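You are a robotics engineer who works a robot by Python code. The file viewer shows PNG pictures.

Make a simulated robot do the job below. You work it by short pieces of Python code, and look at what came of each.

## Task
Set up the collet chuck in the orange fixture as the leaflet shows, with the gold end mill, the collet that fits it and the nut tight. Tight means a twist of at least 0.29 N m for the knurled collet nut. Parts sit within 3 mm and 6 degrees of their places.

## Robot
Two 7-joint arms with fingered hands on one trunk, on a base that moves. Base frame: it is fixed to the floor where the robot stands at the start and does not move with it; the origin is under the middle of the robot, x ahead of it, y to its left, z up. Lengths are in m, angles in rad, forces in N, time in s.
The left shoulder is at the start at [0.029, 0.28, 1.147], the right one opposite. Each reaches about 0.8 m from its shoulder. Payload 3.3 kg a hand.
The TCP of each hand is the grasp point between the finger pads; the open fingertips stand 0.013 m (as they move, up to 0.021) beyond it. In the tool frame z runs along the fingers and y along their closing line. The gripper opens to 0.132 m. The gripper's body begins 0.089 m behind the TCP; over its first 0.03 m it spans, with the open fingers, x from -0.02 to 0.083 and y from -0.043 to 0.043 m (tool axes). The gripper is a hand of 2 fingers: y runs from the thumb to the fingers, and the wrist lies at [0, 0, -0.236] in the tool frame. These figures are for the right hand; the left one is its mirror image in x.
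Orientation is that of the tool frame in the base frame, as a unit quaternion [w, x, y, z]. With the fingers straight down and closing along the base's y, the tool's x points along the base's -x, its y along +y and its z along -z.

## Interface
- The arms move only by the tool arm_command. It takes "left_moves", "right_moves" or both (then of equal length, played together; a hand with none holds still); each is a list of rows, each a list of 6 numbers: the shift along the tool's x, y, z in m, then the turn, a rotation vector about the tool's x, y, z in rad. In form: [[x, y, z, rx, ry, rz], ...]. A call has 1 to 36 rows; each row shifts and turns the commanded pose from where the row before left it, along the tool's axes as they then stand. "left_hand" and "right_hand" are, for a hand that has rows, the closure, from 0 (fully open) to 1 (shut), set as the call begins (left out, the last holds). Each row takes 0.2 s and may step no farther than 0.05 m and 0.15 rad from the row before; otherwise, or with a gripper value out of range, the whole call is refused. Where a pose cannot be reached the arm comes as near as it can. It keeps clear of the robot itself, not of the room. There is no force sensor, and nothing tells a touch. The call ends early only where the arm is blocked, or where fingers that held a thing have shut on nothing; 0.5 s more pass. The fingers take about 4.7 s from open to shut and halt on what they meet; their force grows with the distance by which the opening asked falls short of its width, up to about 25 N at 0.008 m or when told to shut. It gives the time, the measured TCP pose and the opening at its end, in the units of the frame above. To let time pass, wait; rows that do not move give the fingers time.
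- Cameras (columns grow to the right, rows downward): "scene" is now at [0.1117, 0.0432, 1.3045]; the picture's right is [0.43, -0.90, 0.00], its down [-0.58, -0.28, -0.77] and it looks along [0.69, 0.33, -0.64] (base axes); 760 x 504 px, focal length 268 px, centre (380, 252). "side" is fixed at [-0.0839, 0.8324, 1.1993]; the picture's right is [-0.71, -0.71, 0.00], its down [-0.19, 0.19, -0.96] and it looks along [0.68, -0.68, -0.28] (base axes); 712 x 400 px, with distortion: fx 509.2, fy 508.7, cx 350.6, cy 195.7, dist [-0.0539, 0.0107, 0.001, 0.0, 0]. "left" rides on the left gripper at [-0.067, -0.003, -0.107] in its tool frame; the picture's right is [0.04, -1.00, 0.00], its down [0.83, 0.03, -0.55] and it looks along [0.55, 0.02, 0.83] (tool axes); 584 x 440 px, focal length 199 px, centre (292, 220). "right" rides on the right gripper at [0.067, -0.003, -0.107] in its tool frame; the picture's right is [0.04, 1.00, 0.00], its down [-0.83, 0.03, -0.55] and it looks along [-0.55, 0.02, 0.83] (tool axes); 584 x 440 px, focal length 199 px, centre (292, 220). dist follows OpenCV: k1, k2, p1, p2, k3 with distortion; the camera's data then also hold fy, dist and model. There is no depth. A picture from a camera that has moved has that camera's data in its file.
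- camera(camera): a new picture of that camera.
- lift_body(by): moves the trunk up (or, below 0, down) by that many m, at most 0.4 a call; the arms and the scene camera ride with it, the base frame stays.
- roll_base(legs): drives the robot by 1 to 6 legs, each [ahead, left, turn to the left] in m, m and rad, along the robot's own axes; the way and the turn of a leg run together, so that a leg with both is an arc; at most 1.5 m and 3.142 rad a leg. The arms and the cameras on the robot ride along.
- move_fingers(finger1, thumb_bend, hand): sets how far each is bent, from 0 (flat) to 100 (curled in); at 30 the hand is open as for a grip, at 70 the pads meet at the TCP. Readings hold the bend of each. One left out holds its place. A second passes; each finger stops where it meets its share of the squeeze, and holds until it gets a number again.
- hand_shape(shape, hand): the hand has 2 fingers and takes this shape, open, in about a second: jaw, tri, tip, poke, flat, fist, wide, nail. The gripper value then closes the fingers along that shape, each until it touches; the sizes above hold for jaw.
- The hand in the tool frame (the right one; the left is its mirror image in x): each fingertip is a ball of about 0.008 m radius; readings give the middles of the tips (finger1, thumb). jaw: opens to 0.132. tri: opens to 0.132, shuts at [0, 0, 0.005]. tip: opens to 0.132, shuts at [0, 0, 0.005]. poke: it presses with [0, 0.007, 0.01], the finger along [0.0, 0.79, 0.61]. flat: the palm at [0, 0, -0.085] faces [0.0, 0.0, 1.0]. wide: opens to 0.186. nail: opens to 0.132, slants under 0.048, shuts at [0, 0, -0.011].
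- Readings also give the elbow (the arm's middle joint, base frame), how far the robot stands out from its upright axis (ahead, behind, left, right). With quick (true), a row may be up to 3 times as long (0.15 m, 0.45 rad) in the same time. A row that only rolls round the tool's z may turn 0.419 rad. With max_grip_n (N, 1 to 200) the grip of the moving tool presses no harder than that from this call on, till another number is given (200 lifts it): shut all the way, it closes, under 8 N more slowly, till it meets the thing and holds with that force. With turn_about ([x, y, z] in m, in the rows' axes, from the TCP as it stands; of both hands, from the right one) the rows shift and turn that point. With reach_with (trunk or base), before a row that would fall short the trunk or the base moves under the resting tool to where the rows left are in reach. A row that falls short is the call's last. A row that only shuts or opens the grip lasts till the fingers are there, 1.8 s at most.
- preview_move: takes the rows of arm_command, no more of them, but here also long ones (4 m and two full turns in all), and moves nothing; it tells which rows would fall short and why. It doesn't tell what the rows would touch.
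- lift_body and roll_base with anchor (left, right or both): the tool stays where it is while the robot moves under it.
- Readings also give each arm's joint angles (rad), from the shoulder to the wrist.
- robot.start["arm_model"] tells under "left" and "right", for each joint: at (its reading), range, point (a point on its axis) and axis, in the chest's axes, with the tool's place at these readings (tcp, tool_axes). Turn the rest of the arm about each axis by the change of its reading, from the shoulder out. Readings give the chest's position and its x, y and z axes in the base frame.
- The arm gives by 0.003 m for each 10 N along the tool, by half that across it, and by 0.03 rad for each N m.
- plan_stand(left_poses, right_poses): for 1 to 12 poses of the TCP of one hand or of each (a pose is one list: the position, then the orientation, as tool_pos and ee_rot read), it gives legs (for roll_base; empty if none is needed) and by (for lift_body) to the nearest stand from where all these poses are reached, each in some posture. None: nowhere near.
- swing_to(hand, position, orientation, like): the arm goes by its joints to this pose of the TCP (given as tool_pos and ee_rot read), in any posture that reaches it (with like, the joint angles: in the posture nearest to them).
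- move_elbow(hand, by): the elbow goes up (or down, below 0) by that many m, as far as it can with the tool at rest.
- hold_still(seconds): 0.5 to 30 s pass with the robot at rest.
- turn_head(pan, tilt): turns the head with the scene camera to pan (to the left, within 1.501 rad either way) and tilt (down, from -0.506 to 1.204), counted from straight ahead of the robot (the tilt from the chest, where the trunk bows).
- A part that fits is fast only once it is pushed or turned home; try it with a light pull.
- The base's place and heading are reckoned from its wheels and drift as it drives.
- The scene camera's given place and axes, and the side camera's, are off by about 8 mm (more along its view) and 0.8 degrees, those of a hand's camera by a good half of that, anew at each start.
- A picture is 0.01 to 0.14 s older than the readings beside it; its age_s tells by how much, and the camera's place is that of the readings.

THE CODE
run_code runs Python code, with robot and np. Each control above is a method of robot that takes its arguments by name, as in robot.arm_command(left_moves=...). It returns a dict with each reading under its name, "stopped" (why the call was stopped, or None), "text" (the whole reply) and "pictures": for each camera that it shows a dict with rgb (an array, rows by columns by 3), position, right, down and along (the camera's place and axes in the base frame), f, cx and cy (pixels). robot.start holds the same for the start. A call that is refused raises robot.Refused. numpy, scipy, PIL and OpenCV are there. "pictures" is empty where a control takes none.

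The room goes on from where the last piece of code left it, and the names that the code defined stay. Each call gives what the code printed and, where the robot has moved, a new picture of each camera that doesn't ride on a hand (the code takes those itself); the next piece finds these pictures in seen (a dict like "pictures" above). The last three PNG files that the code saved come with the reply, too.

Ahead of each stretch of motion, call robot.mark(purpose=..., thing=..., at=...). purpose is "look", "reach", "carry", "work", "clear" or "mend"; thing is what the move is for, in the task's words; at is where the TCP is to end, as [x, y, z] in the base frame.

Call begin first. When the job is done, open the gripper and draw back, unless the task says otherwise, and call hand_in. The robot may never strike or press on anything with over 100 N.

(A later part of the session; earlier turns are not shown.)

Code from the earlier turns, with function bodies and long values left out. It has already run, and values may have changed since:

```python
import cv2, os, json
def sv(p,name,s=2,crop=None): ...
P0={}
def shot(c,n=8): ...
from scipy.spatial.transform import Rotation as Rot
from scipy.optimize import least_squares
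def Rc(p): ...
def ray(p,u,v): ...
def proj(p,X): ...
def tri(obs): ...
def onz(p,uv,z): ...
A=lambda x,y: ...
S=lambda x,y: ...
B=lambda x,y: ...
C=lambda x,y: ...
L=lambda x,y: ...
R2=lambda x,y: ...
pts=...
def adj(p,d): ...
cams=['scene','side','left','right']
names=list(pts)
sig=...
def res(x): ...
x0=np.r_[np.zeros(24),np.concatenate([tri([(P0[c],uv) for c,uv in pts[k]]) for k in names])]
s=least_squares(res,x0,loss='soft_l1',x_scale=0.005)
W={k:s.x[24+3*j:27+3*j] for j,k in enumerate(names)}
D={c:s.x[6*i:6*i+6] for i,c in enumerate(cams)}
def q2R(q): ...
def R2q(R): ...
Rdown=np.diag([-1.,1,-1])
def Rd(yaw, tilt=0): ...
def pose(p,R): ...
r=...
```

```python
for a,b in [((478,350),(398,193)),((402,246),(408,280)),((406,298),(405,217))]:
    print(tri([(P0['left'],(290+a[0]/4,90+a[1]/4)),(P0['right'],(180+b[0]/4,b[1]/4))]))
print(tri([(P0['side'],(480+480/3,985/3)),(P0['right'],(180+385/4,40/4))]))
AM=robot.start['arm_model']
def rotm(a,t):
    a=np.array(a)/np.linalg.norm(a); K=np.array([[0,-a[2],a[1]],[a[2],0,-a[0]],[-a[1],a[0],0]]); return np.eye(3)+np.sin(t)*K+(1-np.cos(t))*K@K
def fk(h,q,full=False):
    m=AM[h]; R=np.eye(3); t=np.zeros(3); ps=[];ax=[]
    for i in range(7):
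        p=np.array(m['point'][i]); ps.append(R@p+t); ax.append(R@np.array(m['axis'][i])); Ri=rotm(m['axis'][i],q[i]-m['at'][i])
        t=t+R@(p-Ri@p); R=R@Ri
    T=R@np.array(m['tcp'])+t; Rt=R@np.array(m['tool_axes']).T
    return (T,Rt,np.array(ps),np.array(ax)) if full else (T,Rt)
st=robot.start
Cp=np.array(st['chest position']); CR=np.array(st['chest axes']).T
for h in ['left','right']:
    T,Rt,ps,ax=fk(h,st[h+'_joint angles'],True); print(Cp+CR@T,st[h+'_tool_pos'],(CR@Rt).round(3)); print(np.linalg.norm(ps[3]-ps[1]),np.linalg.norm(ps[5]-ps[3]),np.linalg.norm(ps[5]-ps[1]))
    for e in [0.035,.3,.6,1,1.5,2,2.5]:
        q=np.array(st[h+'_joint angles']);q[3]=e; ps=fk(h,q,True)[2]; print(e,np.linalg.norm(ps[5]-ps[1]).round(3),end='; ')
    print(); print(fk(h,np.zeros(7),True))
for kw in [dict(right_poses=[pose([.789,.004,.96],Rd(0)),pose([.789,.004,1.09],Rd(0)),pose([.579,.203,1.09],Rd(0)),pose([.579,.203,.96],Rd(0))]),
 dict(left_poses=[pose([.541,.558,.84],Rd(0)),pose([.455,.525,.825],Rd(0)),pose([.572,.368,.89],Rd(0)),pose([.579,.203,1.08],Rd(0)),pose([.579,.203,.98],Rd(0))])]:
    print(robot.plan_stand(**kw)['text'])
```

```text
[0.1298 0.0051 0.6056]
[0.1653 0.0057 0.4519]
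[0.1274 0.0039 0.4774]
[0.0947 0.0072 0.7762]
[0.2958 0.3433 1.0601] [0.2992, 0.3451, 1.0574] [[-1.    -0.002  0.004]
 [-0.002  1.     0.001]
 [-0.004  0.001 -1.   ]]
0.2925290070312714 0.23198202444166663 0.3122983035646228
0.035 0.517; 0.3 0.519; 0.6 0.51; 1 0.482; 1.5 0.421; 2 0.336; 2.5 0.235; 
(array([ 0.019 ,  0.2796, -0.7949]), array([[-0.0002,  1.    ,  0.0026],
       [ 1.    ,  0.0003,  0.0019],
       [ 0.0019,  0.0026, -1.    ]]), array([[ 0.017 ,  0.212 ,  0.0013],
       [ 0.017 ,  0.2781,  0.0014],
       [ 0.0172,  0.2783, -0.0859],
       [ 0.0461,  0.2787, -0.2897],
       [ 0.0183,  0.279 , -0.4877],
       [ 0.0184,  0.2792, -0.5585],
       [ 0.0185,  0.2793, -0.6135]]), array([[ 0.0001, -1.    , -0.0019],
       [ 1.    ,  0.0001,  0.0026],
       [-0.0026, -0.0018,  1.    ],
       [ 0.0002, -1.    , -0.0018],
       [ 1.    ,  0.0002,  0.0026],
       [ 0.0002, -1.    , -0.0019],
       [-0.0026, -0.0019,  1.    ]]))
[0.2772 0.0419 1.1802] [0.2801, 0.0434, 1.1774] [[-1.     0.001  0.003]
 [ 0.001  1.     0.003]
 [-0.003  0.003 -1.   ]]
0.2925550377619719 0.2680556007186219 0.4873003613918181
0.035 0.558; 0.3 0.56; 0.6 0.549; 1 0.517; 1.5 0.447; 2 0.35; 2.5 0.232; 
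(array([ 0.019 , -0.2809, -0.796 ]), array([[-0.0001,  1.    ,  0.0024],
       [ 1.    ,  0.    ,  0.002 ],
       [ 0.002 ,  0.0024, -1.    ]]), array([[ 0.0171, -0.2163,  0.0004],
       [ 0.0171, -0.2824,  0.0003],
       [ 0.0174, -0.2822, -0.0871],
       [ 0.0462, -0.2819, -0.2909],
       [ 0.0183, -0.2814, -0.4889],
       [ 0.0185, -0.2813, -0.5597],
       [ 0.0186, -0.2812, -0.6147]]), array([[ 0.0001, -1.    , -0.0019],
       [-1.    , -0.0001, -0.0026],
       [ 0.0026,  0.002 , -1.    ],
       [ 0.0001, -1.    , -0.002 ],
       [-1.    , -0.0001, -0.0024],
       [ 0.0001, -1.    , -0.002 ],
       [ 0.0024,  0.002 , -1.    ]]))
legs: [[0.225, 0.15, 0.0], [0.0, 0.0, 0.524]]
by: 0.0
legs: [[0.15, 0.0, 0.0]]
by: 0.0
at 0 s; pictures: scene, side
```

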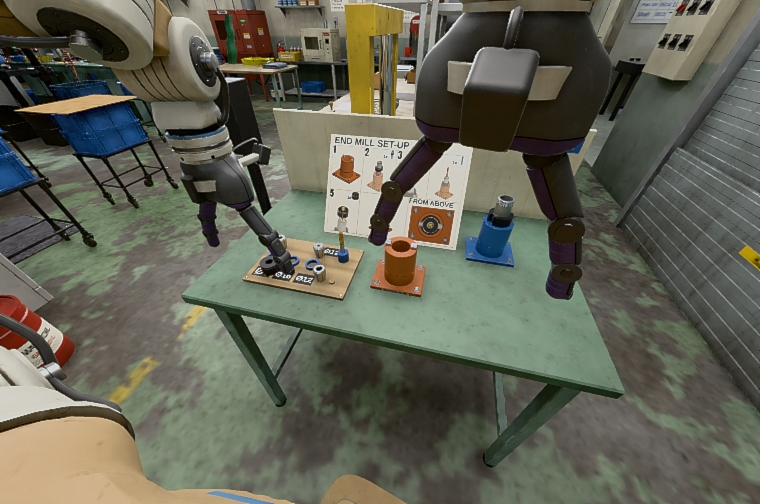

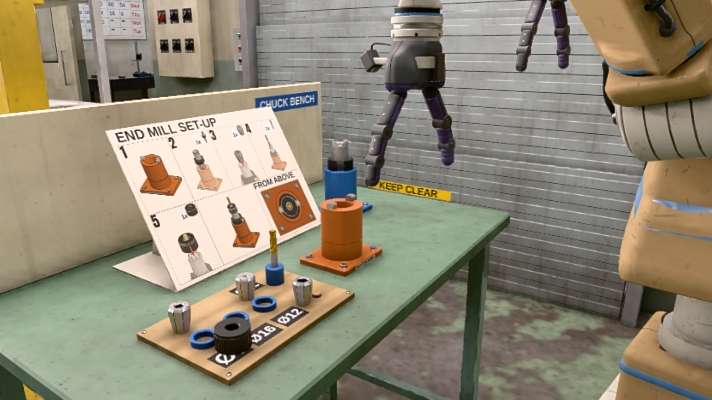

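```python
RG={h:np.array(AM[h]['range']) for h in AM}
def ik(h,p,R,q0,Cp,CR,freeyaw=False,wq=0.002):
    pc=CR.T@(np.array(p)-Cp); Rch=CR.T@R; lo,hi=RG[h].T
    def f(q):
        T,Rt=fk(h,q); e=np.cross(Rt[:,2],Rch[:,2]) if freeyaw else Rot.from_matrix(Rt@Rch.T).as_rotvec()
        if freeyaw: e=Rt[:,2]-Rch[:,2]
        m=np.minimum(q-lo,hi-q)
        return np.r_[(T-pc)*10,e*3,wq*(q-q0),0.02*np.maximum(0,0.7-m)**2]
    s=least_squares(f,np.clip(q0,lo+.01,hi-.01),bounds=(lo,hi),max_nfev=40); q=s.x
    return q,np.linalg.norm(s.fun[:6])/10,np.minimum(q-lo,hi-q)[:6].min()
def chest(x,y,hd,dz):
    Rz=Rot.from_euler('z',hd,degrees=True).as_matrix(); return np.array([x,y,dz])+Rz@Cp,Rz@CR
RP=[[.789,.004,.96],[.789,.004,1.09],[.579,.203,1.09],[.579,.203,.96]]
LP=[[.541,.558,.84],[.455,.525,.825],[.572,.368,.89],[.579,.203,1.1],[.579,.203,.98]]
qL=np.array(st['left_joint angles']);qR=np.array(st['right_joint angles'])
ta=np.array([np.cos(np.radians(10.7)),np.sin(np.radians(10.7))]); edge=ta@W['tabFL'][:2]
import time;t=time.time()
for (y,hd) in [(0.10,11),(0.16,11),(0.22,11),(0.12,22),(0.18,22)]:
  for dz in [0,0.1,0.18]:
    x=(edge-0.17-ta[1]*y)/ta[0]; c=chest(x,y,hd,dz)
    print(round(x,3),y,hd,dz,'R',['%.0f/%.2f'%(e*1000,m) for q,e,m in [ik('right',p,Rdown,qR,*c,True) for p in RP]],'L',['%.0f/%.2f'%(e*1000,m) for q,e,m in [ik('left',p,Rdown,qL,*c,True) for p in LP]])
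    if time.time()-t>40: break
```

```text
0.235 0.1 11 0 R ['0/0.04', '32/0.00', '0/0.00', '0/0.04'] L ['0/0.18', '0/0.30', '31/0.00', '139/0.00', '131/0.00']
0.235 0.1 11 0.1 R ['0/0.23', '4/0.00', '0/0.04', '0/0.03'] L ['4/0.00', '0/0.00', '59/0.00', '131/0.00', '137/0.00']
0.235 0.1 11 0.18 R ['0/0.24', '0/0.17', '0/0.04', '0/0.00'] L ['70/0.00', '67/0.00', '101/0.00', '132/0.00', '158/0.00']
0.224 0.16 11 0 R ['0/0.07', '32/0.00', '0/0.20', '0/0.25'] L ['0/0.08', '0/0.16', '70/0.00', '178/0.00', '173/0.00']
0.224 0.16 11 0.1 R ['0/0.26', '2/0.00', '0/0.26', '0/0.24'] L ['22/0.00', '16/0.00', '97/0.00', '173/0.00', '181/0.00']
0.224 0.16 11 0.18 R ['0/0.31', '0/0.19', '0/0.25', '0/0.22'] L ['83/0.00', '83/0.00', '136/0.00', '176/0.00', '202/0.00']
0.213 0.22 11 0 R ['0/0.02', '36/0.00', '0/0.33', '0/0.44'] L ['2/0.00', '0/0.00', '111/0.00', '220/0.00', '217/0.00']
0.213 0.22 11 0.1 R ['0/0.24', '5/0.00', '0/0.44', '0/0.42'] L ['48/0.00', '47/0.00', '137/0.00', '217/0.00', '227/0.00']
0.213 0.22 11 0.18 R ['0/0.31', '0/0.17', '0/0.43', '0/0.40'] L ['105/0.00', '107/0.00', '174/0.00', '221/0.00', '247/0.00']
0.232 0.12 22 0 R ['0/0.22', '8/0.00', '0/0.30', '0/0.34'] L ['21/0.00', '0/0.03', '101/0.00', '196/0.00', '193/0.00']
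0.232 0.12 22 0.1 R ['0/0.31', '0/0.17', '0/0.35', '0/0.32'] L ['65/0.00', '39/0.00', '127/0.00', '193/0.00', '201/0.00']
0.232 0.12 22 0.18 R ['0/0.37', '0/0.27', '0/0.34', '0/0.30'] L ['119/0.00', '101/0.00', '164/0.00', '196/0.00', '222/0.00']
0.22 0.18 22 0 R ['0/0.18', '14/0.00', '0/0.30', '0/0.46'] L ['44/0.00', '16/0.00', '138/0.00', '236/0.00', '235/0.00']
0.22 0.18 22 0.1 R ['0/0.29', '0/0.14', '0/0.47', '0/0.44'] L ['86/0.00', '66/0.00', '164/0.00', '235/0.00', '245/0.00']
0.22 0.18 22 0.18 R ['0/0.37', '0/0.24', '0/0.45', '0/0.42'] L ['137/0.00', '123/0.00', '200/0.00', '239/0.00', '266/0.00']
at 0 s; pictures: none, as the robot has not moved
```

```python
def fkb(h,Q):
    m=AM[h]; N=len(Q); R=np.tile(np.eye(3),(N,1,1)); t=np.zeros((N,3)); ps=[];ax=[]
    for i in range(7):
        p=np.array(m['point'][i]); a=np.array(m['axis'][i]); a/=np.linalg.norm(a); ps.append(R@p+t); ax.append(R@a)
        Ri=Rot.from_rotvec(np.outer(Q[:,i]-m['at'][i],a)).as_matrix()
        t=t+np.einsum('nij,nj->ni',R,p-Ri@p); R=R@Ri
    return R@np.array(m['tcp'])+t,R@np.array(m['tool_axes']).T,np.stack(ps,1),np.stack(ax,1)
def ikall(h,p,c,zd=np.array([0,0,-1.]),N=150):
    pc=c[1].T@(np.array(p)-c[0]); z=c[1].T@zd; lo,hi=RG[h].T; Q=lo+(hi-lo)*np.random.rand(N,7)
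    for it in range(40):
        T,Rt,ps,ax=fkb(h,Q); e=np.c_[pc-T,0.3*(z-Rt[:,:,2])]
        J=np.concatenate([np.cross(ax,T[:,None]-ps),0.3*np.cross(ax,Rt[:,None,:,2])],2).transpose(0,2,1)
        dq=np.einsum('nji,nj->ni',J,np.linalg.solve(J@J.transpose(0,2,1)+1e-4*np.eye(6),e[...,None])[...,0])
        dq/=np.maximum(1,np.abs(dq).max(1)/0.5)[:,None]; Q=np.clip(Q+dq,lo,hi)
    ok=np.linalg.norm(e,axis=1)<1e-3; Q=Q[ok]; m=np.minimum(Q-lo,hi-Q)[:,:6].min(1) if len(Q) else np.array([]); o=np.argsort(-m); return Q[o],m[o]
for (y,hd) in [(0.10,11),(0.2,11),(0.15,22),(0.4,22),(0.45,35)]:
  for dz in [-0.1,0,0.1,0.2,0.3]:
    x=(edge-0.17-ta[1]*y)/ta[0]; c=chest(x,y,hd,dz)
    def f(h,p):
        Q,m=ikall(h,p,c,N=80); return '%.2f'%m[0] if len(m) else ' -- '
    print('%.3f %.2f %d %5.2f'%(x,y,hd,dz),'R',*[f('right',p) for p in RP+LP[:3]],'| L',*[f('left',p) for p in LP])
```

```text
0.235 0.10 11 -0.10 R  --   --  0.02 0.01  --   --   --  | L 0.18 0.25 0.32 0.08 0.24
0.235 0.10 11  0.00 R 0.06  --  0.01 0.04  --   --   --  | L 0.29 0.30 0.35 0.22 0.31
0.235 0.10 11  0.10 R 0.24  --  0.04 0.05  --   --   --  | L 0.32 0.36 0.41 0.30 0.21
0.235 0.10 11  0.20 R 0.38 0.15 0.06 0.03  --   --   --  | L 0.49 0.54 0.45 0.28 0.28
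0.235 0.10 11  0.30 R 0.23 0.25 0.04 0.02  --   --   --  | L 0.72 0.70 0.54 0.26 0.17
0.217 0.20 11 -0.10 R  --   --  0.11 0.32  --   --   --  | L 0.31 0.17 0.40  --   -- 
0.217 0.20 11  0.00 R 0.10  --  0.22 0.40  --   --   --  | L 0.00 0.23 0.39  --   -- 
0.217 0.20 11  0.10 R 0.24  --  0.32 0.38  --   --   --  | L 0.37 0.32 0.43  --   -- 
0.217 0.20 11  0.20 R 0.36 0.21 0.38 0.35  --   --   --  | L 0.40 0.52 0.40  --   -- 
0.217 0.20 11  0.30 R 0.44 0.32 0.35 0.28  --   --   --  | L 0.65 0.68 0.36  --   -- 
0.226 0.15 22 -0.10 R 0.14  --  0.11 0.37  --   --   --  | L 0.12 0.24 0.34  --   -- 
0.226 0.15 22  0.00 R 0.14 0.02 0.31 0.45  --   --   --  | L 0.31 0.23 0.24  --   -- 
0.226 0.15 22  0.10 R 0.27 0.23 0.46 0.43  --   --   --  | L 0.43 0.24 0.34  --   -- 
0.226 0.15 22  0.20 R 0.27 0.22 0.42 0.38  --   --   --  | L 0.50 0.51 0.29  --   -- 
0.226 0.15 22  0.30 R 0.47 0.28 0.41 0.36  --   --   --  | L 0.40 0.65 0.24  --   -- 
0.179 0.40 22 -0.10 R 0.11  --   --  0.09 0.08 0.19 0.32 | L 0.17 0.19  --   --   -- 
0.179 0.40 22  0.00 R 0.24 0.07 0.04 0.21 0.09 0.14 0.42 | L 0.17 0.23  --   --   -- 
0.179 0.40 22  0.10 R 0.32 0.23 0.21 0.22 0.03 0.11 0.41 | L 0.12 0.21  --   --   -- 
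0.179 0.40 22  0.20 R 0.39 0.32 0.21 0.33 0.04 0.14 0.43 | L 0.11 0.21  --   --   -- 
0.179 0.40 22  0.30 R 0.34 0.31 0.30 0.45  --  0.03 0.52 | L  --  0.15  --   --   -- 
0.169 0.45 35 -0.10 R 0.30  --  0.01 0.17 0.40 0.34 0.17 | L  --   --   --   --   -- 
0.169 0.45 35  0.00 R 0.47 0.30 0.10 0.02 0.21 0.24 0.11 | L  --   --   --   --   -- 
0.169 0.45 35  0.10 R 0.52 0.42 0.06 0.03 0.42 0.17 0.24 | L  --   --   --   --   -- 
0.169 0.45 35  0.20 R 0.35 0.52 0.01 0.20 0.35 0.36 0.31 | L  --   --   --   --   -- 
0.169 0.45 35  0.30 R 0.51 0.38 0.13 0.50 0.41 0.50 0.58 | L  --   --   --   --   --
at 0 s; pictures: none, as the robot has not moved
```

```python
Q0={c:adj(P0[c],D[c]) for c in cams}
for nm,o in {'lfTL':[A(505,69),S(62,165)],'lfBL':[A(470,558),S(350,808)],'lfBR':[A(1130,649),C(300,520),S(925,537)],'lfTR':[S(724,68),C(353,1056)]}.items():
    W[nm]=tri([(Q0[c],uv) for c,uv in o]); print(nm,W[nm])
def arc(dx,dy,th):
    if abs(th)<1e-6: return [dx,dy,0]
    V=np.array([[np.sin(th),-(1-np.cos(th))],[1-np.cos(th),np.sin(th)]])/th; a=np.linalg.solve(V,[dx,dy]); return [float(a[0]),float(a[1]),float(th)]
robot.mark(purpose='reach',thing='collet chuck',at=[0.457,0.329,1.177])
r=robot.lift_body(by=0.18,anchor='right'); print(r['text'])
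if not r['stopped']:
    r=robot.roll_base(legs=[arc(0.2,0.21,np.radians(16))]); print(r['text'])
st=r
```

```text
lfTL [0.8127 0.5323 1.065 ]
lfBL [0.6678 0.5008 0.8049]
lfBR [0.7633 0.093  0.7994]
lfTR [0.898  0.1231 1.0638]
clock: 1.5
left_tool_pos: [0.2981, 0.3439, 1.1126]
left_ee_rot: [-0.001, -0.001, 1.0, 0.0]
left_gripper_width: 0.1319
left_shape: jaw
left_bend: [30.0, 30.0]
left_fingertips: [[0.0002, 0.0731, 0.0057], [0.0001, -0.0747, 0.0054]]
left_joint angles: [-0.236, 2.436, 0.663, 2.108, -1.244, 0.813, -2.047]
left_elbow: [0.1038, 0.4529, 1.424]
right_tool_pos: [0.2808, 0.0437, 1.1763]
right_ee_rot: [-0.002, 0.001, 1.0, -0.002]
right_gripper_width: 0.132
right_shape: jaw
right_bend: [30.0, 30.0]
right_fingertips: [[0.0, 0.0744, 0.0049], [0.0006, -0.0743, 0.005]]
right_joint angles: [2.923, -0.349, -2.386, 1.417, 0.295, 1.3, 2.669]
right_elbow: [0.1077, -0.1631, 1.4548]
right hand out of reach, approached as far as the arm can: row 1
trunk travel left (down, up): [-0.485, 0.276]
robot x, y, heading: [-0.0015, 0.0015, -0.002]
stands out: [0.391, 0.28, 0.532, 0.344]
chest position: [0.0086, 0.0026, 1.2015]
chest axes: [[0.9997, -0.0001, -0.026], [0.0, 1.0, -0.0019], [0.026, 0.0019, 0.9997]]
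head pan, tilt: [0.443, 0.695]
clock: 4.0
left_tool_pos: [0.3803, 0.6314, 1.1137]
left_ee_rot: [-0.001, -0.144, 0.99, -0.001]
left_gripper_width: 0.1319
left_shape: jaw
left_bend: [30.0, 30.0]
left_fingertips: [[0.0002, 0.0731, 0.0057], [0.0001, -0.0747, 0.0054]]
left_joint angles: [-0.232, 2.438, 0.663, 2.107, -1.246, 0.817, -2.049]
left_elbow: [0.1635, 0.683, 1.4221]
right_tool_pos: [0.4505, 0.3386, 1.1771]
right_ee_rot: [-0.002, -0.143, 0.99, -0.001]
right_gripper_width: 0.132
right_shape: jaw
right_bend: [30.0, 30.0]
right_fingertips: [[0.0, 0.0744, 0.0049], [0.0006, -0.0743, 0.005]]
right_joint angles: [2.922, -0.349, -2.388, 1.412, 0.293, 1.304, 2.669]
right_elbow: [0.3458, 0.0911, 1.4569]
trunk travel left (down, up): [-0.484, 0.277]
robot x, y, heading: [0.1955, 0.216, 0.293]
stands out: [0.391, 0.309, 0.532, 0.344]
chest position: [0.1999, 0.2202, 1.2037]
chest axes: [[0.9579, 0.286, -0.0265], [-0.2862, 0.9582, -0.0023], [0.0248, 0.0098, 0.9996]]
head pan, tilt: [0.443, 0.695]
at 4 s; pictures: scene, side
```

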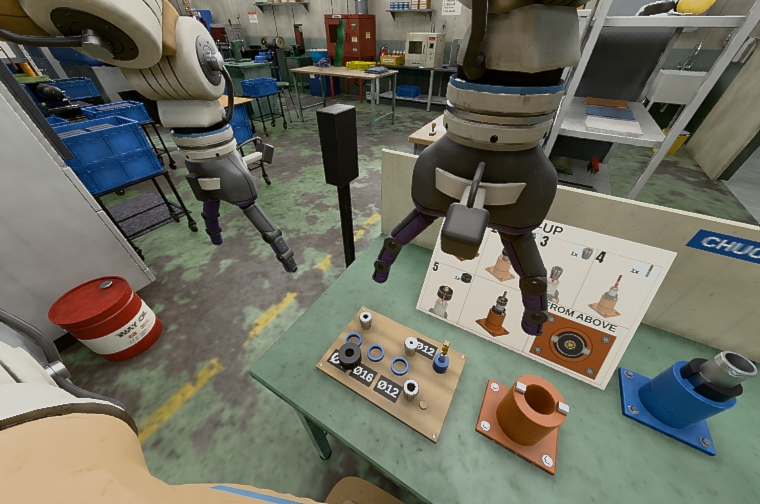

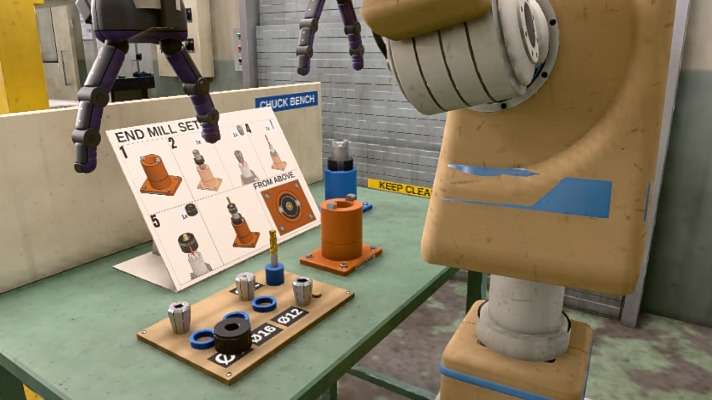

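```python
def shot(c,n=5):
    ims=[];ps=[]
    for i in range(n):
        p=robot.camera(camera=c)['pictures'][c]; ims.append(p['rgb'].astype(float))
    p=dict(p); p['rgb']=np.clip(np.mean(ims,axis=0)+.5,0,255).astype(np.uint8); p['cam']=c; p['st']={k:v for k,v in st.items() if k!='pictures'}; return p
V={}
V['s1']=shot('scene'); V['r1']=shot('right',8); V['l1']=shot('left')
robot.mark(purpose='look',thing='collet chuck and orange fixture',at=st['right_tool_pos'])
st=robot.turn_head(pan=-0.45,tilt=0.85)
V['s2']=shot('scene')
sv(V['s1'],'a.png',7,(305,295,475,450)); sv(V['s2'],'b.png',5,(270,130,530,360)); sv(V['r1'],'c.png',2.5)
```

```text
at 6 s; pictures: scene, side, a.png, b.png, c.png
```

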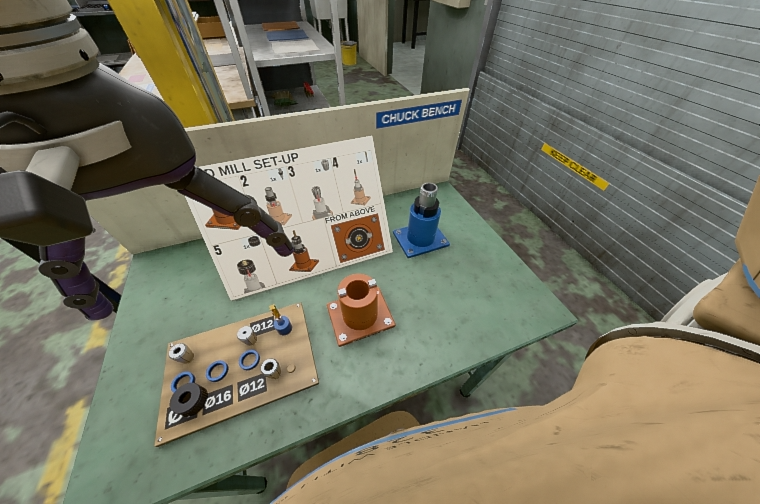

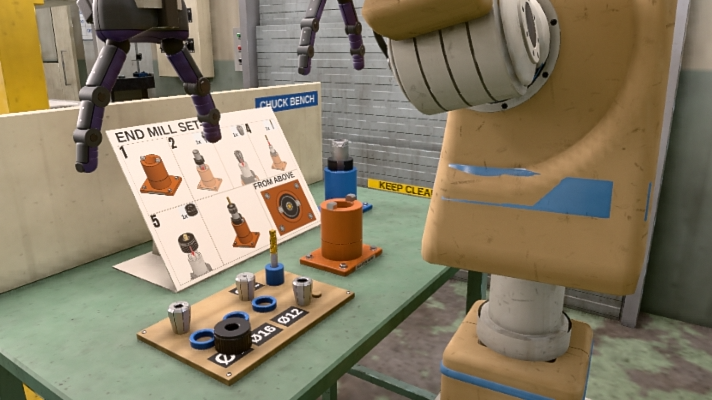

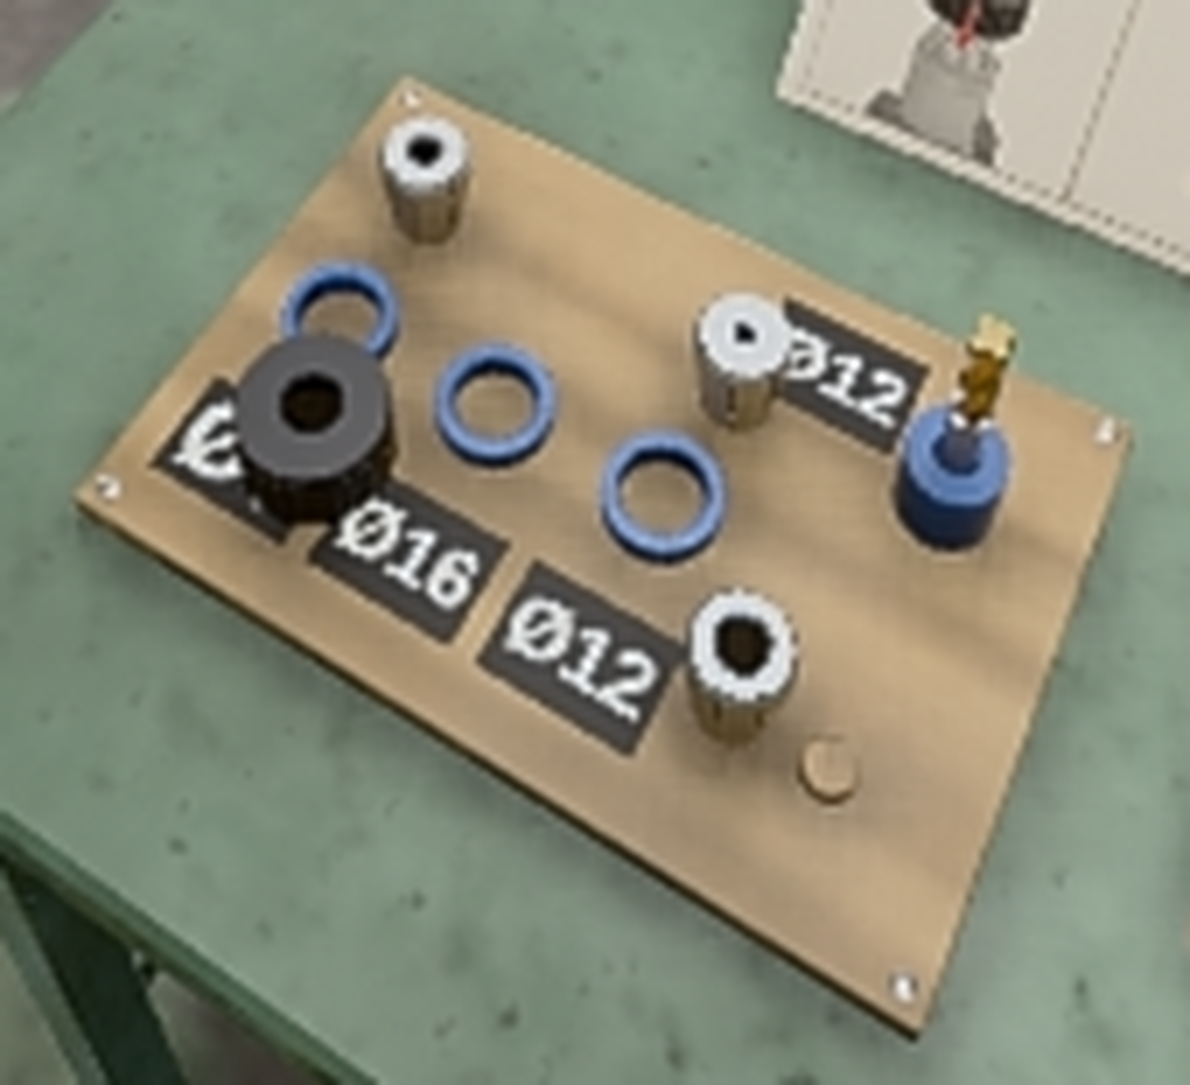

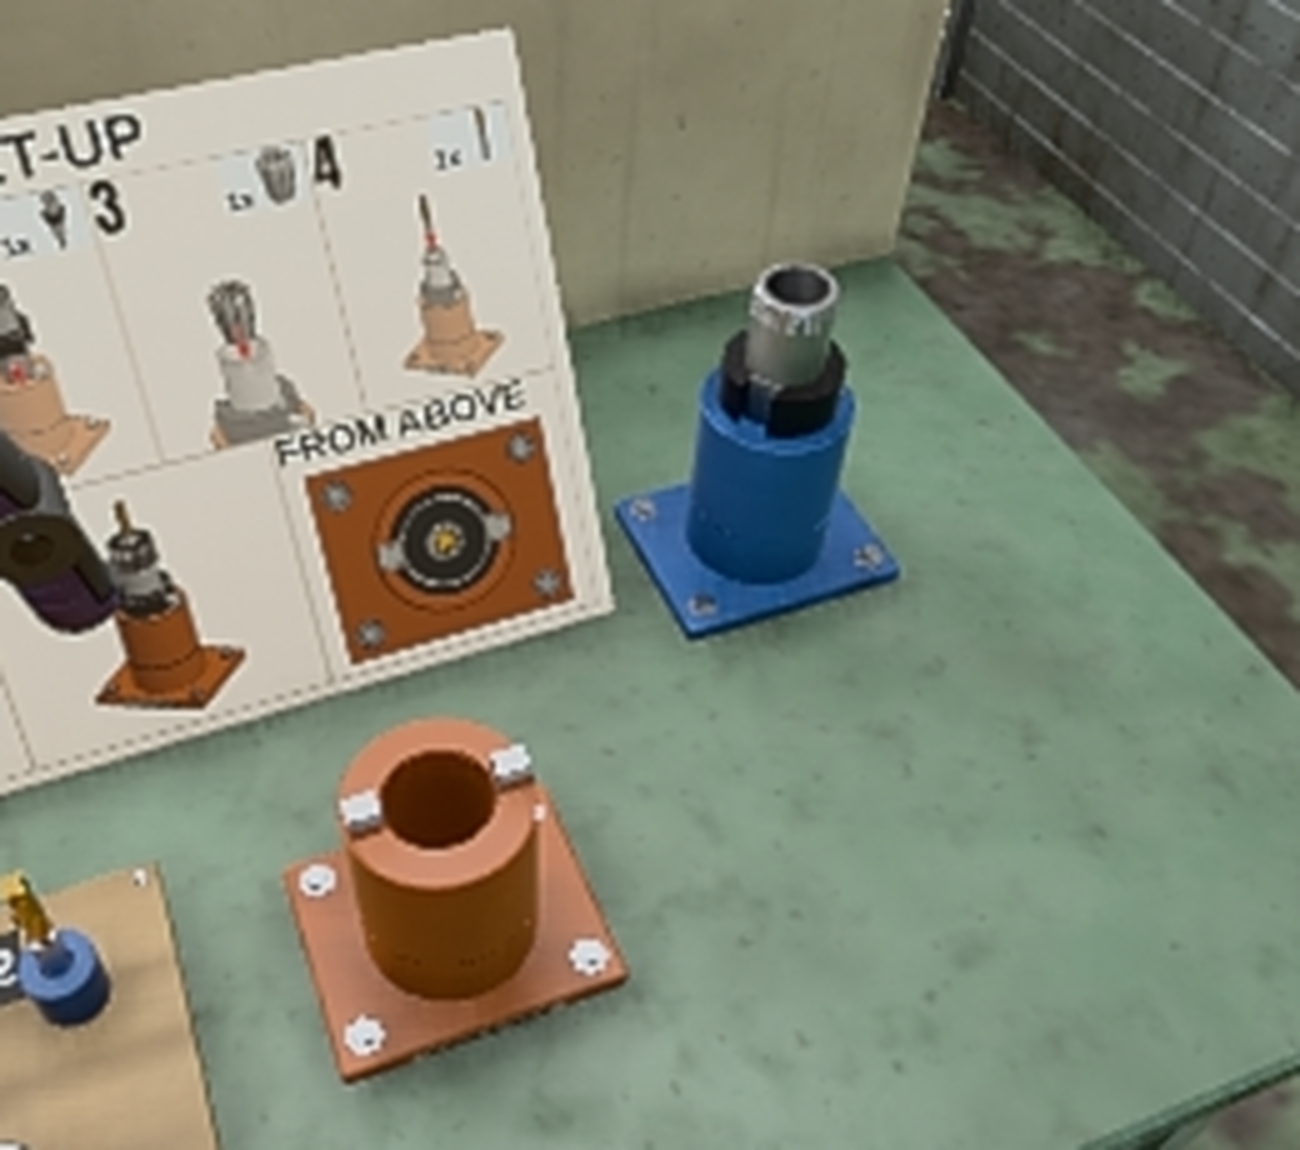

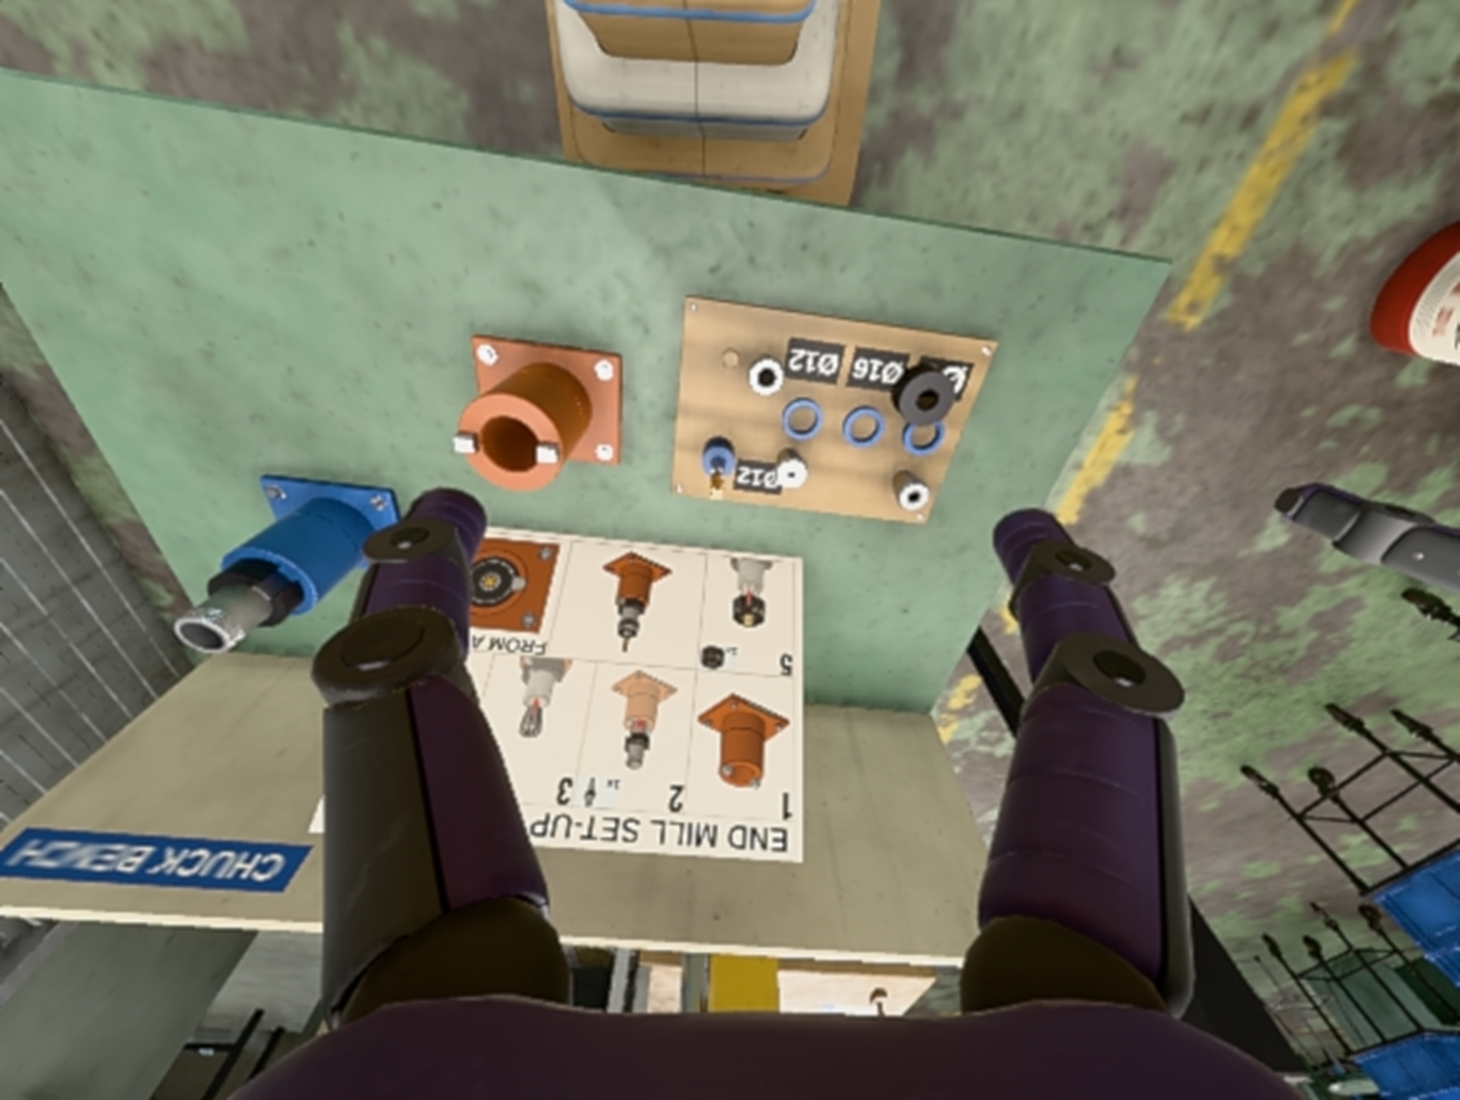

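```python
from scipy.spatial.transform import Slerp
def cur(h): return np.array(st[h+'_tool_pos']),q2R(st[h+'_ee_rot'])
def mkrows(p,R,wps,step=0.03,rstep=0.13):
    rows=[]
    for w in wps:
        p1,R1=np.array(w[0],float),w[1]; s=w[2] if len(w)>2 else step
        rv=Rot.from_matrix(R.T@R1).as_rotvec(); n=max(1,int(np.ceil(max(np.linalg.norm(p1-p)/s,np.linalg.norm(rv)/rstep)-1e-6)))
        d=(p1-p)/n; dR=Rot.from_rotvec(rv/n).as_matrix()
        for i in range(n):
            rows.append([float(a) for a in np.r_[R.T@d,rv/n]]); R=R@dR
        p=p1
    return rows
def yawof(R): return np.degrees(np.arctan2(-R[1,0],-R[0,0]))
def show(h):
    p,R=cur(h); print(h,'t',st['clock'],'p',p,'yaw %.1f'%yawof(R),'z',R[:,2],'w',st[h+'_gripper_width'],'q',st[h+'_joint angles'],'tips',st[h+'_fingertips'],'bend',st[h+'_bend'],'chest',st['chest position'],'STOP',st['stopped'])
    for l in st['text'].split('\n'):
        if not any(l.startswith(k) for k in ['clock','left_','right_','trunk travel','robot x','stands','chest','head pan']): print('  >>',l)
def go(h,wps,grip=None,step=0.03,rstep=0.13,frm=None,**kw):
    global st
    p,R=frm if frm is not None else cur(h); rows=mkrows(p,R,wps,step,rstep); a={h+'_moves':rows}
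    if grip is not None: a[h+'_hand']=grip
    st=robot.arm_command(**a,**kw); show(h); return st
def prev(h,wps):
    p,R=cur(h); print(robot.preview_move(**{h+'_moves':mkrows(p,R,wps,0.1,0.3)})['text'])
prev('right',[([.579,.203,1.02],Rd(100)),([.789,.004,1.02],Rd(135)),([.789,.004,.96],Rd(135)),([.789,.004,1.08],Rd(135)),([.579,.203,1.08],Rd(100)),([.579,.203,.96],Rd(100))])
robot.mark(purpose='reach',thing='collet chuck',at=[.789,.004,.96])
go('right',[([.579,.203,1.02],Rd(100))],grip=0.35)
print(st['pictures'].keys())
V['r2']=shot('right',8); V['s3']=shot('scene'); V['d3']=shot('side'); sv(V['r2'],'a.png',2.5)
```

```text
right hand would fall short: row 11 (row 11: joint 3 at its end (1 is at the shoulder); short by 0.051 m and 0.0 rad; another posture of the arm reaches the last pose; with reach_with the robot looks for a place from which the rows are in reach)
right fingertips at the last pose, as now bent (base frame): [[0.506, 0.187, 0.955], [0.652, 0.213, 0.955]]
right t 9.3 p [0.5805 0.1987 1.0197] yaw 100.1 z [-0.001  -0.0044 -1.    ] w 0.0862 q [2.594, -0.058, -2.557, 1.873, -0.354, 0.721, 0.407] tips [[-0.0004, 0.0503, 0.006], [0.0007, -0.0515, 0.0056]] bend [44.0, 44.0] chest [0.1993, 0.2198, 1.2014] STOP None
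  >> right joints allow a turn about the tool's z of: [2.793, -3.316]
dict_keys([])
at 9 s; pictures: scene, side, a.png
```

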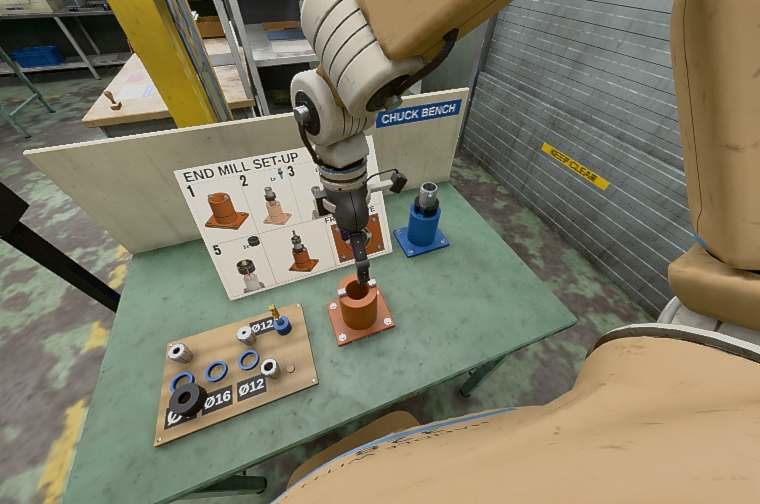

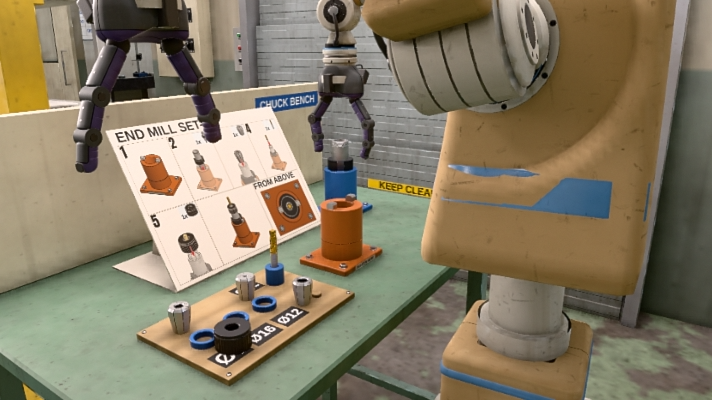

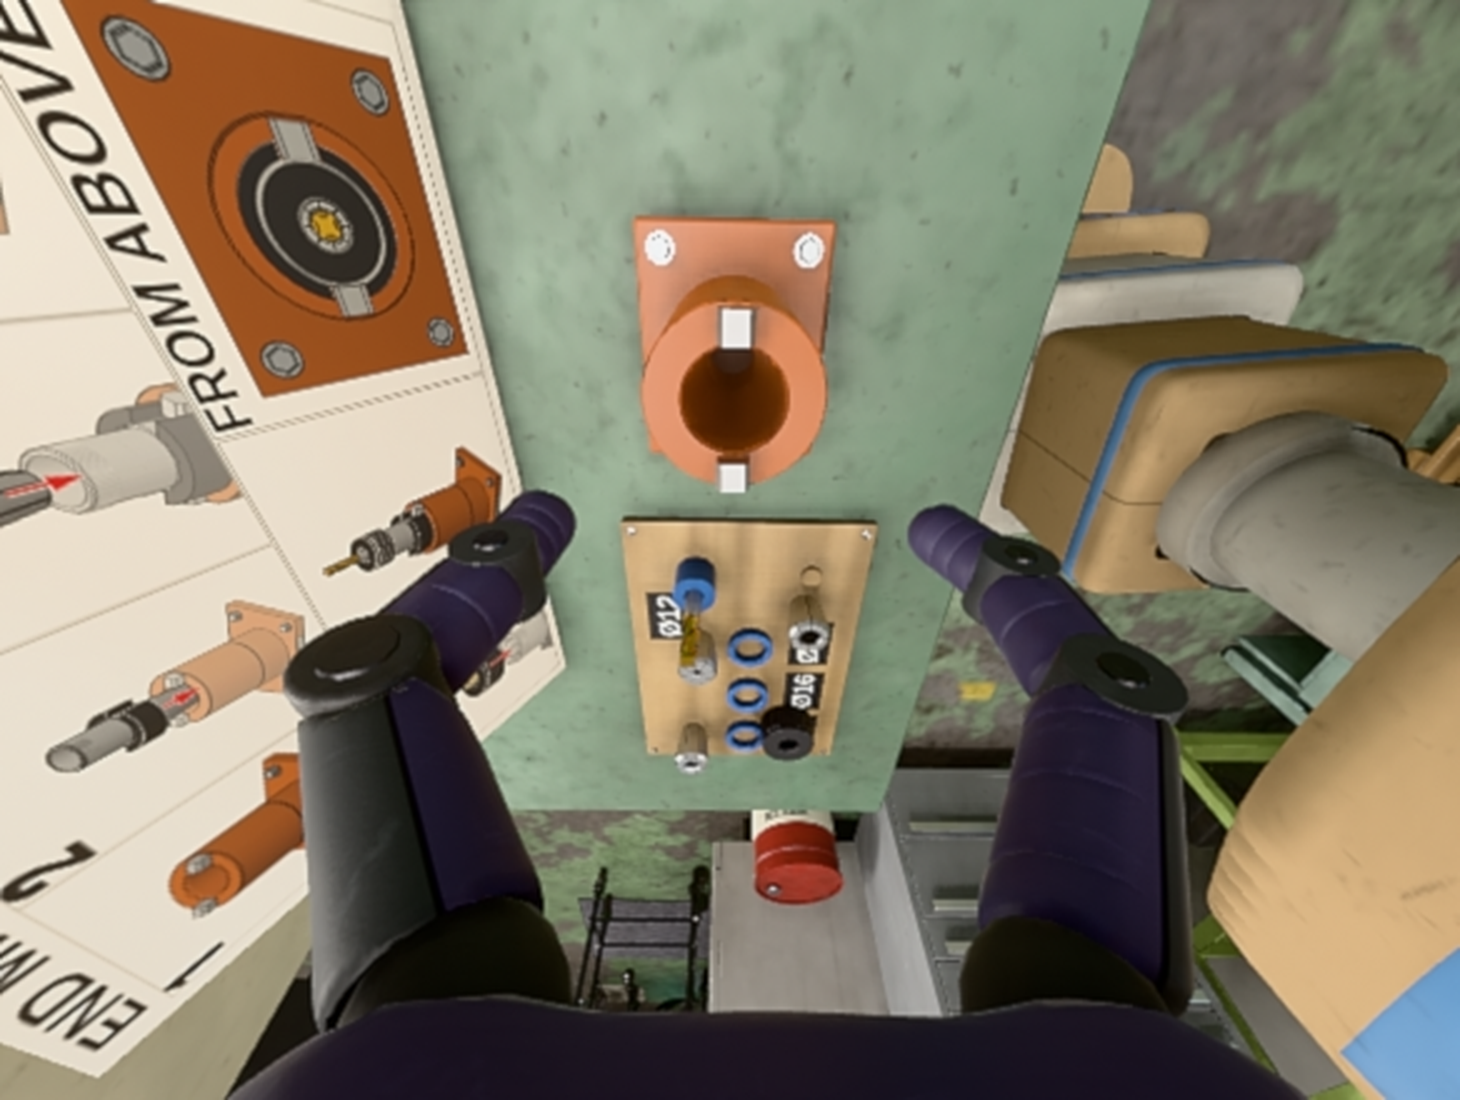

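```python
def chestnow(dz=0): return np.array(st['chest position'])+[0,0,dz],np.array(st['chest axes']).T
for dz in [0,0.12]:
  c=chestnow(dz)
  for p in [[.58,.2,1.02],[.789,.004,.96],[.789,.004,1.08],[.58,.2,1.08],[.58,.2,.96]]:
    Q,m=ikall('right',p,c,N=400); k=Q[:,2]<0; k&=Q[:,0]>0.5; Q=Q[k];m=m[k]
    el=(fkb('right',Q)[2][:,3]@c[1].T+c[0]) if len(Q) else np.zeros((0,3)); o=np.argsort(-el[:,2])
    print(dz,p)
    for i in o[np.linspace(0,len(o)-1,5).astype(int)] if len(o) else []: print('   ',Q[i,:6].round(2),'m %.2f'%m[i],el[i].round(2))
print(st['right_elbow'])
```

```text
0 [0.58, 0.2, 1.02]
    [ 2.59 -0.07 -2.57  1.86 -0.34  0.72] m 0.00 [0.46 0.04 1.43]
    [ 2.26  0.18 -2.01  1.78 -1.13  0.57] m 0.33 [ 0.53 -0.    1.37]
    [ 2.06  0.22 -1.71  1.72 -1.47  0.44] m 0.00 [ 0.56 -0.01  1.33]
    [ 2.06  0.22 -1.71  1.72 -1.47  0.44] m 0.00 [ 0.56 -0.01  1.33]
    [ 2.06  0.22 -1.71  1.72 -1.47  0.44] m 0.00 [ 0.56 -0.01  1.33]
0 [0.789, 0.004, 0.96]
    [ 2.02  0.34 -2.57  0.97 -1.05  0.79] m 0.00 [ 0.57 -0.05  1.29]
    [ 1.9   0.35 -2.27  0.73 -1.38  0.62] m 0.08 [ 0.58 -0.04  1.27]
    [ 1.86  0.33 -2.17  0.64 -1.47  0.56] m 0.00 [ 0.58 -0.04  1.26]
    [ 1.86  0.33 -2.17  0.64 -1.47  0.56] m 0.00 [ 0.58 -0.04  1.26]
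    [ 1.86  0.33 -2.17  0.64 -1.47  0.55] m 0.00 [ 0.58 -0.04  1.26]
0 [0.789, 0.004, 1.08]
0 [0.58, 0.2, 1.08]
    [ 2.72 -0.06 -2.57  1.79 -0.32  0.91] m 0.00 [0.43 0.03 1.45]
    [ 2.33  0.18 -1.91  1.67 -1.31  0.7 ] m 0.15 [ 0.52 -0.01  1.39]
    [ 2.25  0.19 -1.77  1.64 -1.47  0.63] m 0.00 [ 0.53 -0.01  1.37]
    [ 2.25  0.19 -1.77  1.64 -1.47  0.63] m 0.00 [ 0.53 -0.01  1.37]
    [ 2.25  0.19 -1.77  1.64 -1.47  0.63] m 0.00 [ 0.53 -0.01  1.37]
0 [0.58, 0.2, 0.96]
    [ 2.43 -0.08 -2.57  1.88 -0.38  0.55] m 0.00 [0.49 0.05 1.4 ]
    [ 2.27  0.08 -2.29  1.85 -0.78  0.49] m 0.28 [0.53 0.02 1.37]
    [ 1.95  0.22 -1.8   1.77 -1.35  0.31] m 0.11 [ 0.57 -0.    1.3 ]
    [ 1.87  0.23 -1.69  1.74 -1.47  0.26] m 0.00 [ 0.58 -0.    1.28]
    [ 1.87  0.23 -1.69  1.74 -1.47  0.26] m 0.00 [ 0.58 -0.    1.28]
0.12 [0.58, 0.2, 1.02]
    [ 2.24 -0.09 -2.57  1.85 -0.43  0.4 ] m 0.00 [0.52 0.06 1.48]
    [ 1.9   0.18 -2.    1.77 -1.15  0.22] m 0.32 [0.57 0.01 1.4 ]
    [ 1.69  0.23 -1.69  1.71 -1.46  0.08] m 0.01 [ 0.58 -0.    1.35]
    [ 1.69  0.23 -1.69  1.71 -1.47  0.08] m 0.00 [ 0.58 -0.    1.35]
    [ 1.69  0.23 -1.69  1.71 -1.47  0.08] m 0.00 [ 0.58 -0.    1.35]
0.12 [0.789, 0.004, 0.96]
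    [ 1.75  0.35 -2.57  0.91 -0.82  0.65] m 0.00 [ 0.59 -0.05  1.34]
    [ 1.67  0.36 -2.33  0.77 -1.06  0.55] m 0.24 [ 0.59 -0.05  1.32]
    [ 1.41  0.3  -0.65  0.03 -1.35 -0.86] m 0.00 [ 0.59 -0.03  1.29]
    [ 1.05  0.11 -0.17  0.63  1.22 -1.78] m 0.22 [0.56 0.   1.19]
    [ 0.84  0.16 -0.01  1.04  0.38 -1.88] m 0.12 [ 0.53 -0.02  1.15]
0.12 [0.789, 0.004, 1.08]
    [ 2.02  0.34 -2.57  0.97 -1.05  0.79] m 0.00 [ 0.57 -0.05  1.41]
    [ 1.95  0.35 -2.4   0.85 -1.25  0.7 ] m 0.17 [ 0.58 -0.05  1.4 ]
    [ 1.86  0.33 -2.17  0.64 -1.47  0.56] m 0.00 [ 0.58 -0.04  1.38]
    [ 1.86  0.33 -2.17  0.64 -1.47  0.56] m 0.00 [ 0.58 -0.04  1.38]
    [ 1.86  0.33 -2.17  0.64 -1.47  0.55] m 0.00 [ 0.58 -0.04  1.38]
0.12 [0.58, 0.2, 1.08]
    [ 2.43 -0.08 -2.57  1.88 -0.38  0.55] m 0.00 [0.49 0.05 1.52]
    [ 2.18  0.14 -2.15  1.83 -0.96  0.45] m 0.41 [0.54 0.01 1.47]
    [ 1.87  0.23 -1.69  1.74 -1.47  0.26] m 0.00 [ 0.58 -0.    1.4 ]
    [ 1.87  0.23 -1.69  1.74 -1.47  0.26] m 0.00 [ 0.58 -0.    1.4 ]
    [ 1.87  0.23 -1.69  1.74 -1.47  0.26] m 0.00 [ 0.58 -0.    1.4 ]
0.12 [0.58, 0.2, 0.96]
    [ 2.04 -0.1  -2.57  1.77 -0.49  0.27] m 0.00 [0.54 0.07 1.42]
    [ 1.92  0.04 -2.33  1.74 -0.79  0.21] m 0.23 [0.56 0.04 1.4 ]
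    [ 1.53  0.22 -1.71  1.63 -1.42 -0.07] m 0.05 [0.58 0.   1.3 ]
    [ 1.5   0.22 -1.66  1.61 -1.47 -0.1 ] m 0.00 [0.58 0.   1.29]
    [ 1.5   0.22 -1.66  1.61 -1.47 -0.1 ] m 0.00 [0.58 0.   1.29]
[0.4599, 0.0361, 1.434]
at 9 s; pictures: none, as the robot has not moved
```

```python
st=robot.lift_body(by=0.16,anchor='right'); show('right'); print(st['trunk travel left (down, up)'],st['chest axes'])
prev('right',[([.789,.004,1.02],Rd(135)),([.789,.004,.96],Rd(135)),([.789,.004,1.08],Rd(135)),([.579,.203,1.08],Rd(100)),([.579,.203,.96],Rd(100))])
V['r3']=shot('right',8)
```

```text
right t 12.2 p [0.5812 0.1983 1.0202] yaw 100.1 z [-0.001  -0.0044 -1.    ] w 0.0862 q [2.087, -0.087, -2.564, 1.796, -0.482, 0.314, 0.332] tips [[-0.0004, 0.0503, 0.006], [0.0007, -0.0515, 0.0056]] bend [44.0, 44.0] chest [0.1972, 0.2194, 1.3618] STOP None
[-0.644, 0.117] [[0.9582, 0.286, -0.0054], [-0.2861, 0.9582, -0.0011], [0.0049, 0.0026, 1.0]]
every row is in reach
right fingertips at the last pose, as now bent (base frame): [[0.529, 0.195, 0.954], [0.629, 0.213, 0.956]]
at 12 s; pictures: scene, side
```

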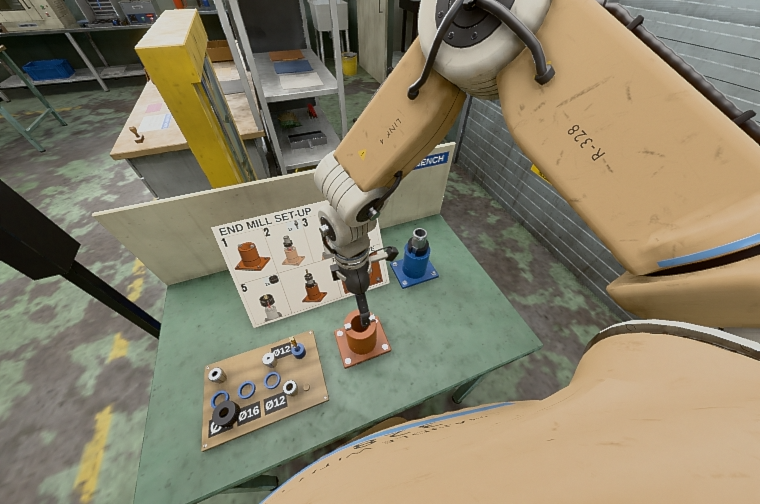

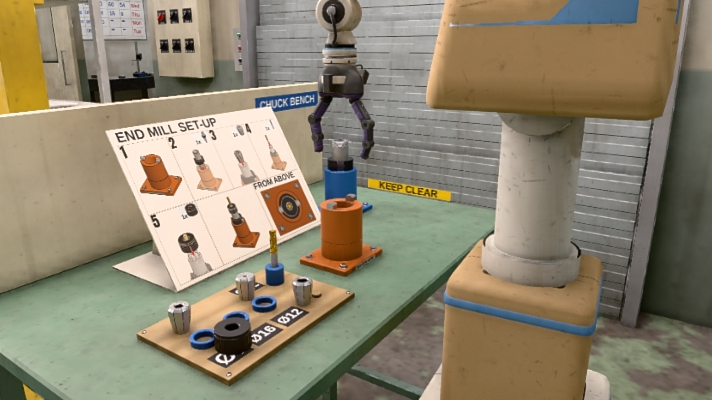

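```python
X=tri([(adj(V['s2'],D['scene']),(430,187)),(adj(V['r1'],D['right']),(81.2,253.6)),(Q0['side'],S(1001,205)[1]),(Q0['right'],C(150,798)[1])]); print(X)
go('right',[([X[0],X[1],1.025],Rd(135))])
V['r4']=shot('right',8); V['s4']=shot('scene'); V['d4']=shot('side'); sv(V['r4'],'a.png',2.5); sv(V['d4'],'b.png',6,(280,80,400,280))
```

```text
[0.7928 0.0031 0.9809]
right t 15.2 p [0.7945 0.0036 1.0212] yaw 134.8 z [ 0.0034  0.0029 -1.    ] w 0.0862 q [1.773, 0.346, -2.552, 0.894, -0.881, 0.681, -1.356] tips [[-0.0004, 0.0503, 0.006], [0.0007, -0.0515, 0.0056]] bend [44.0, 44.0] chest [0.1992, 0.2184, 1.362] STOP None
  >> right joints allow a turn about the tool's z of: [4.887, -1.571]
at 15 s; pictures: scene, side, a.png, b.png
```

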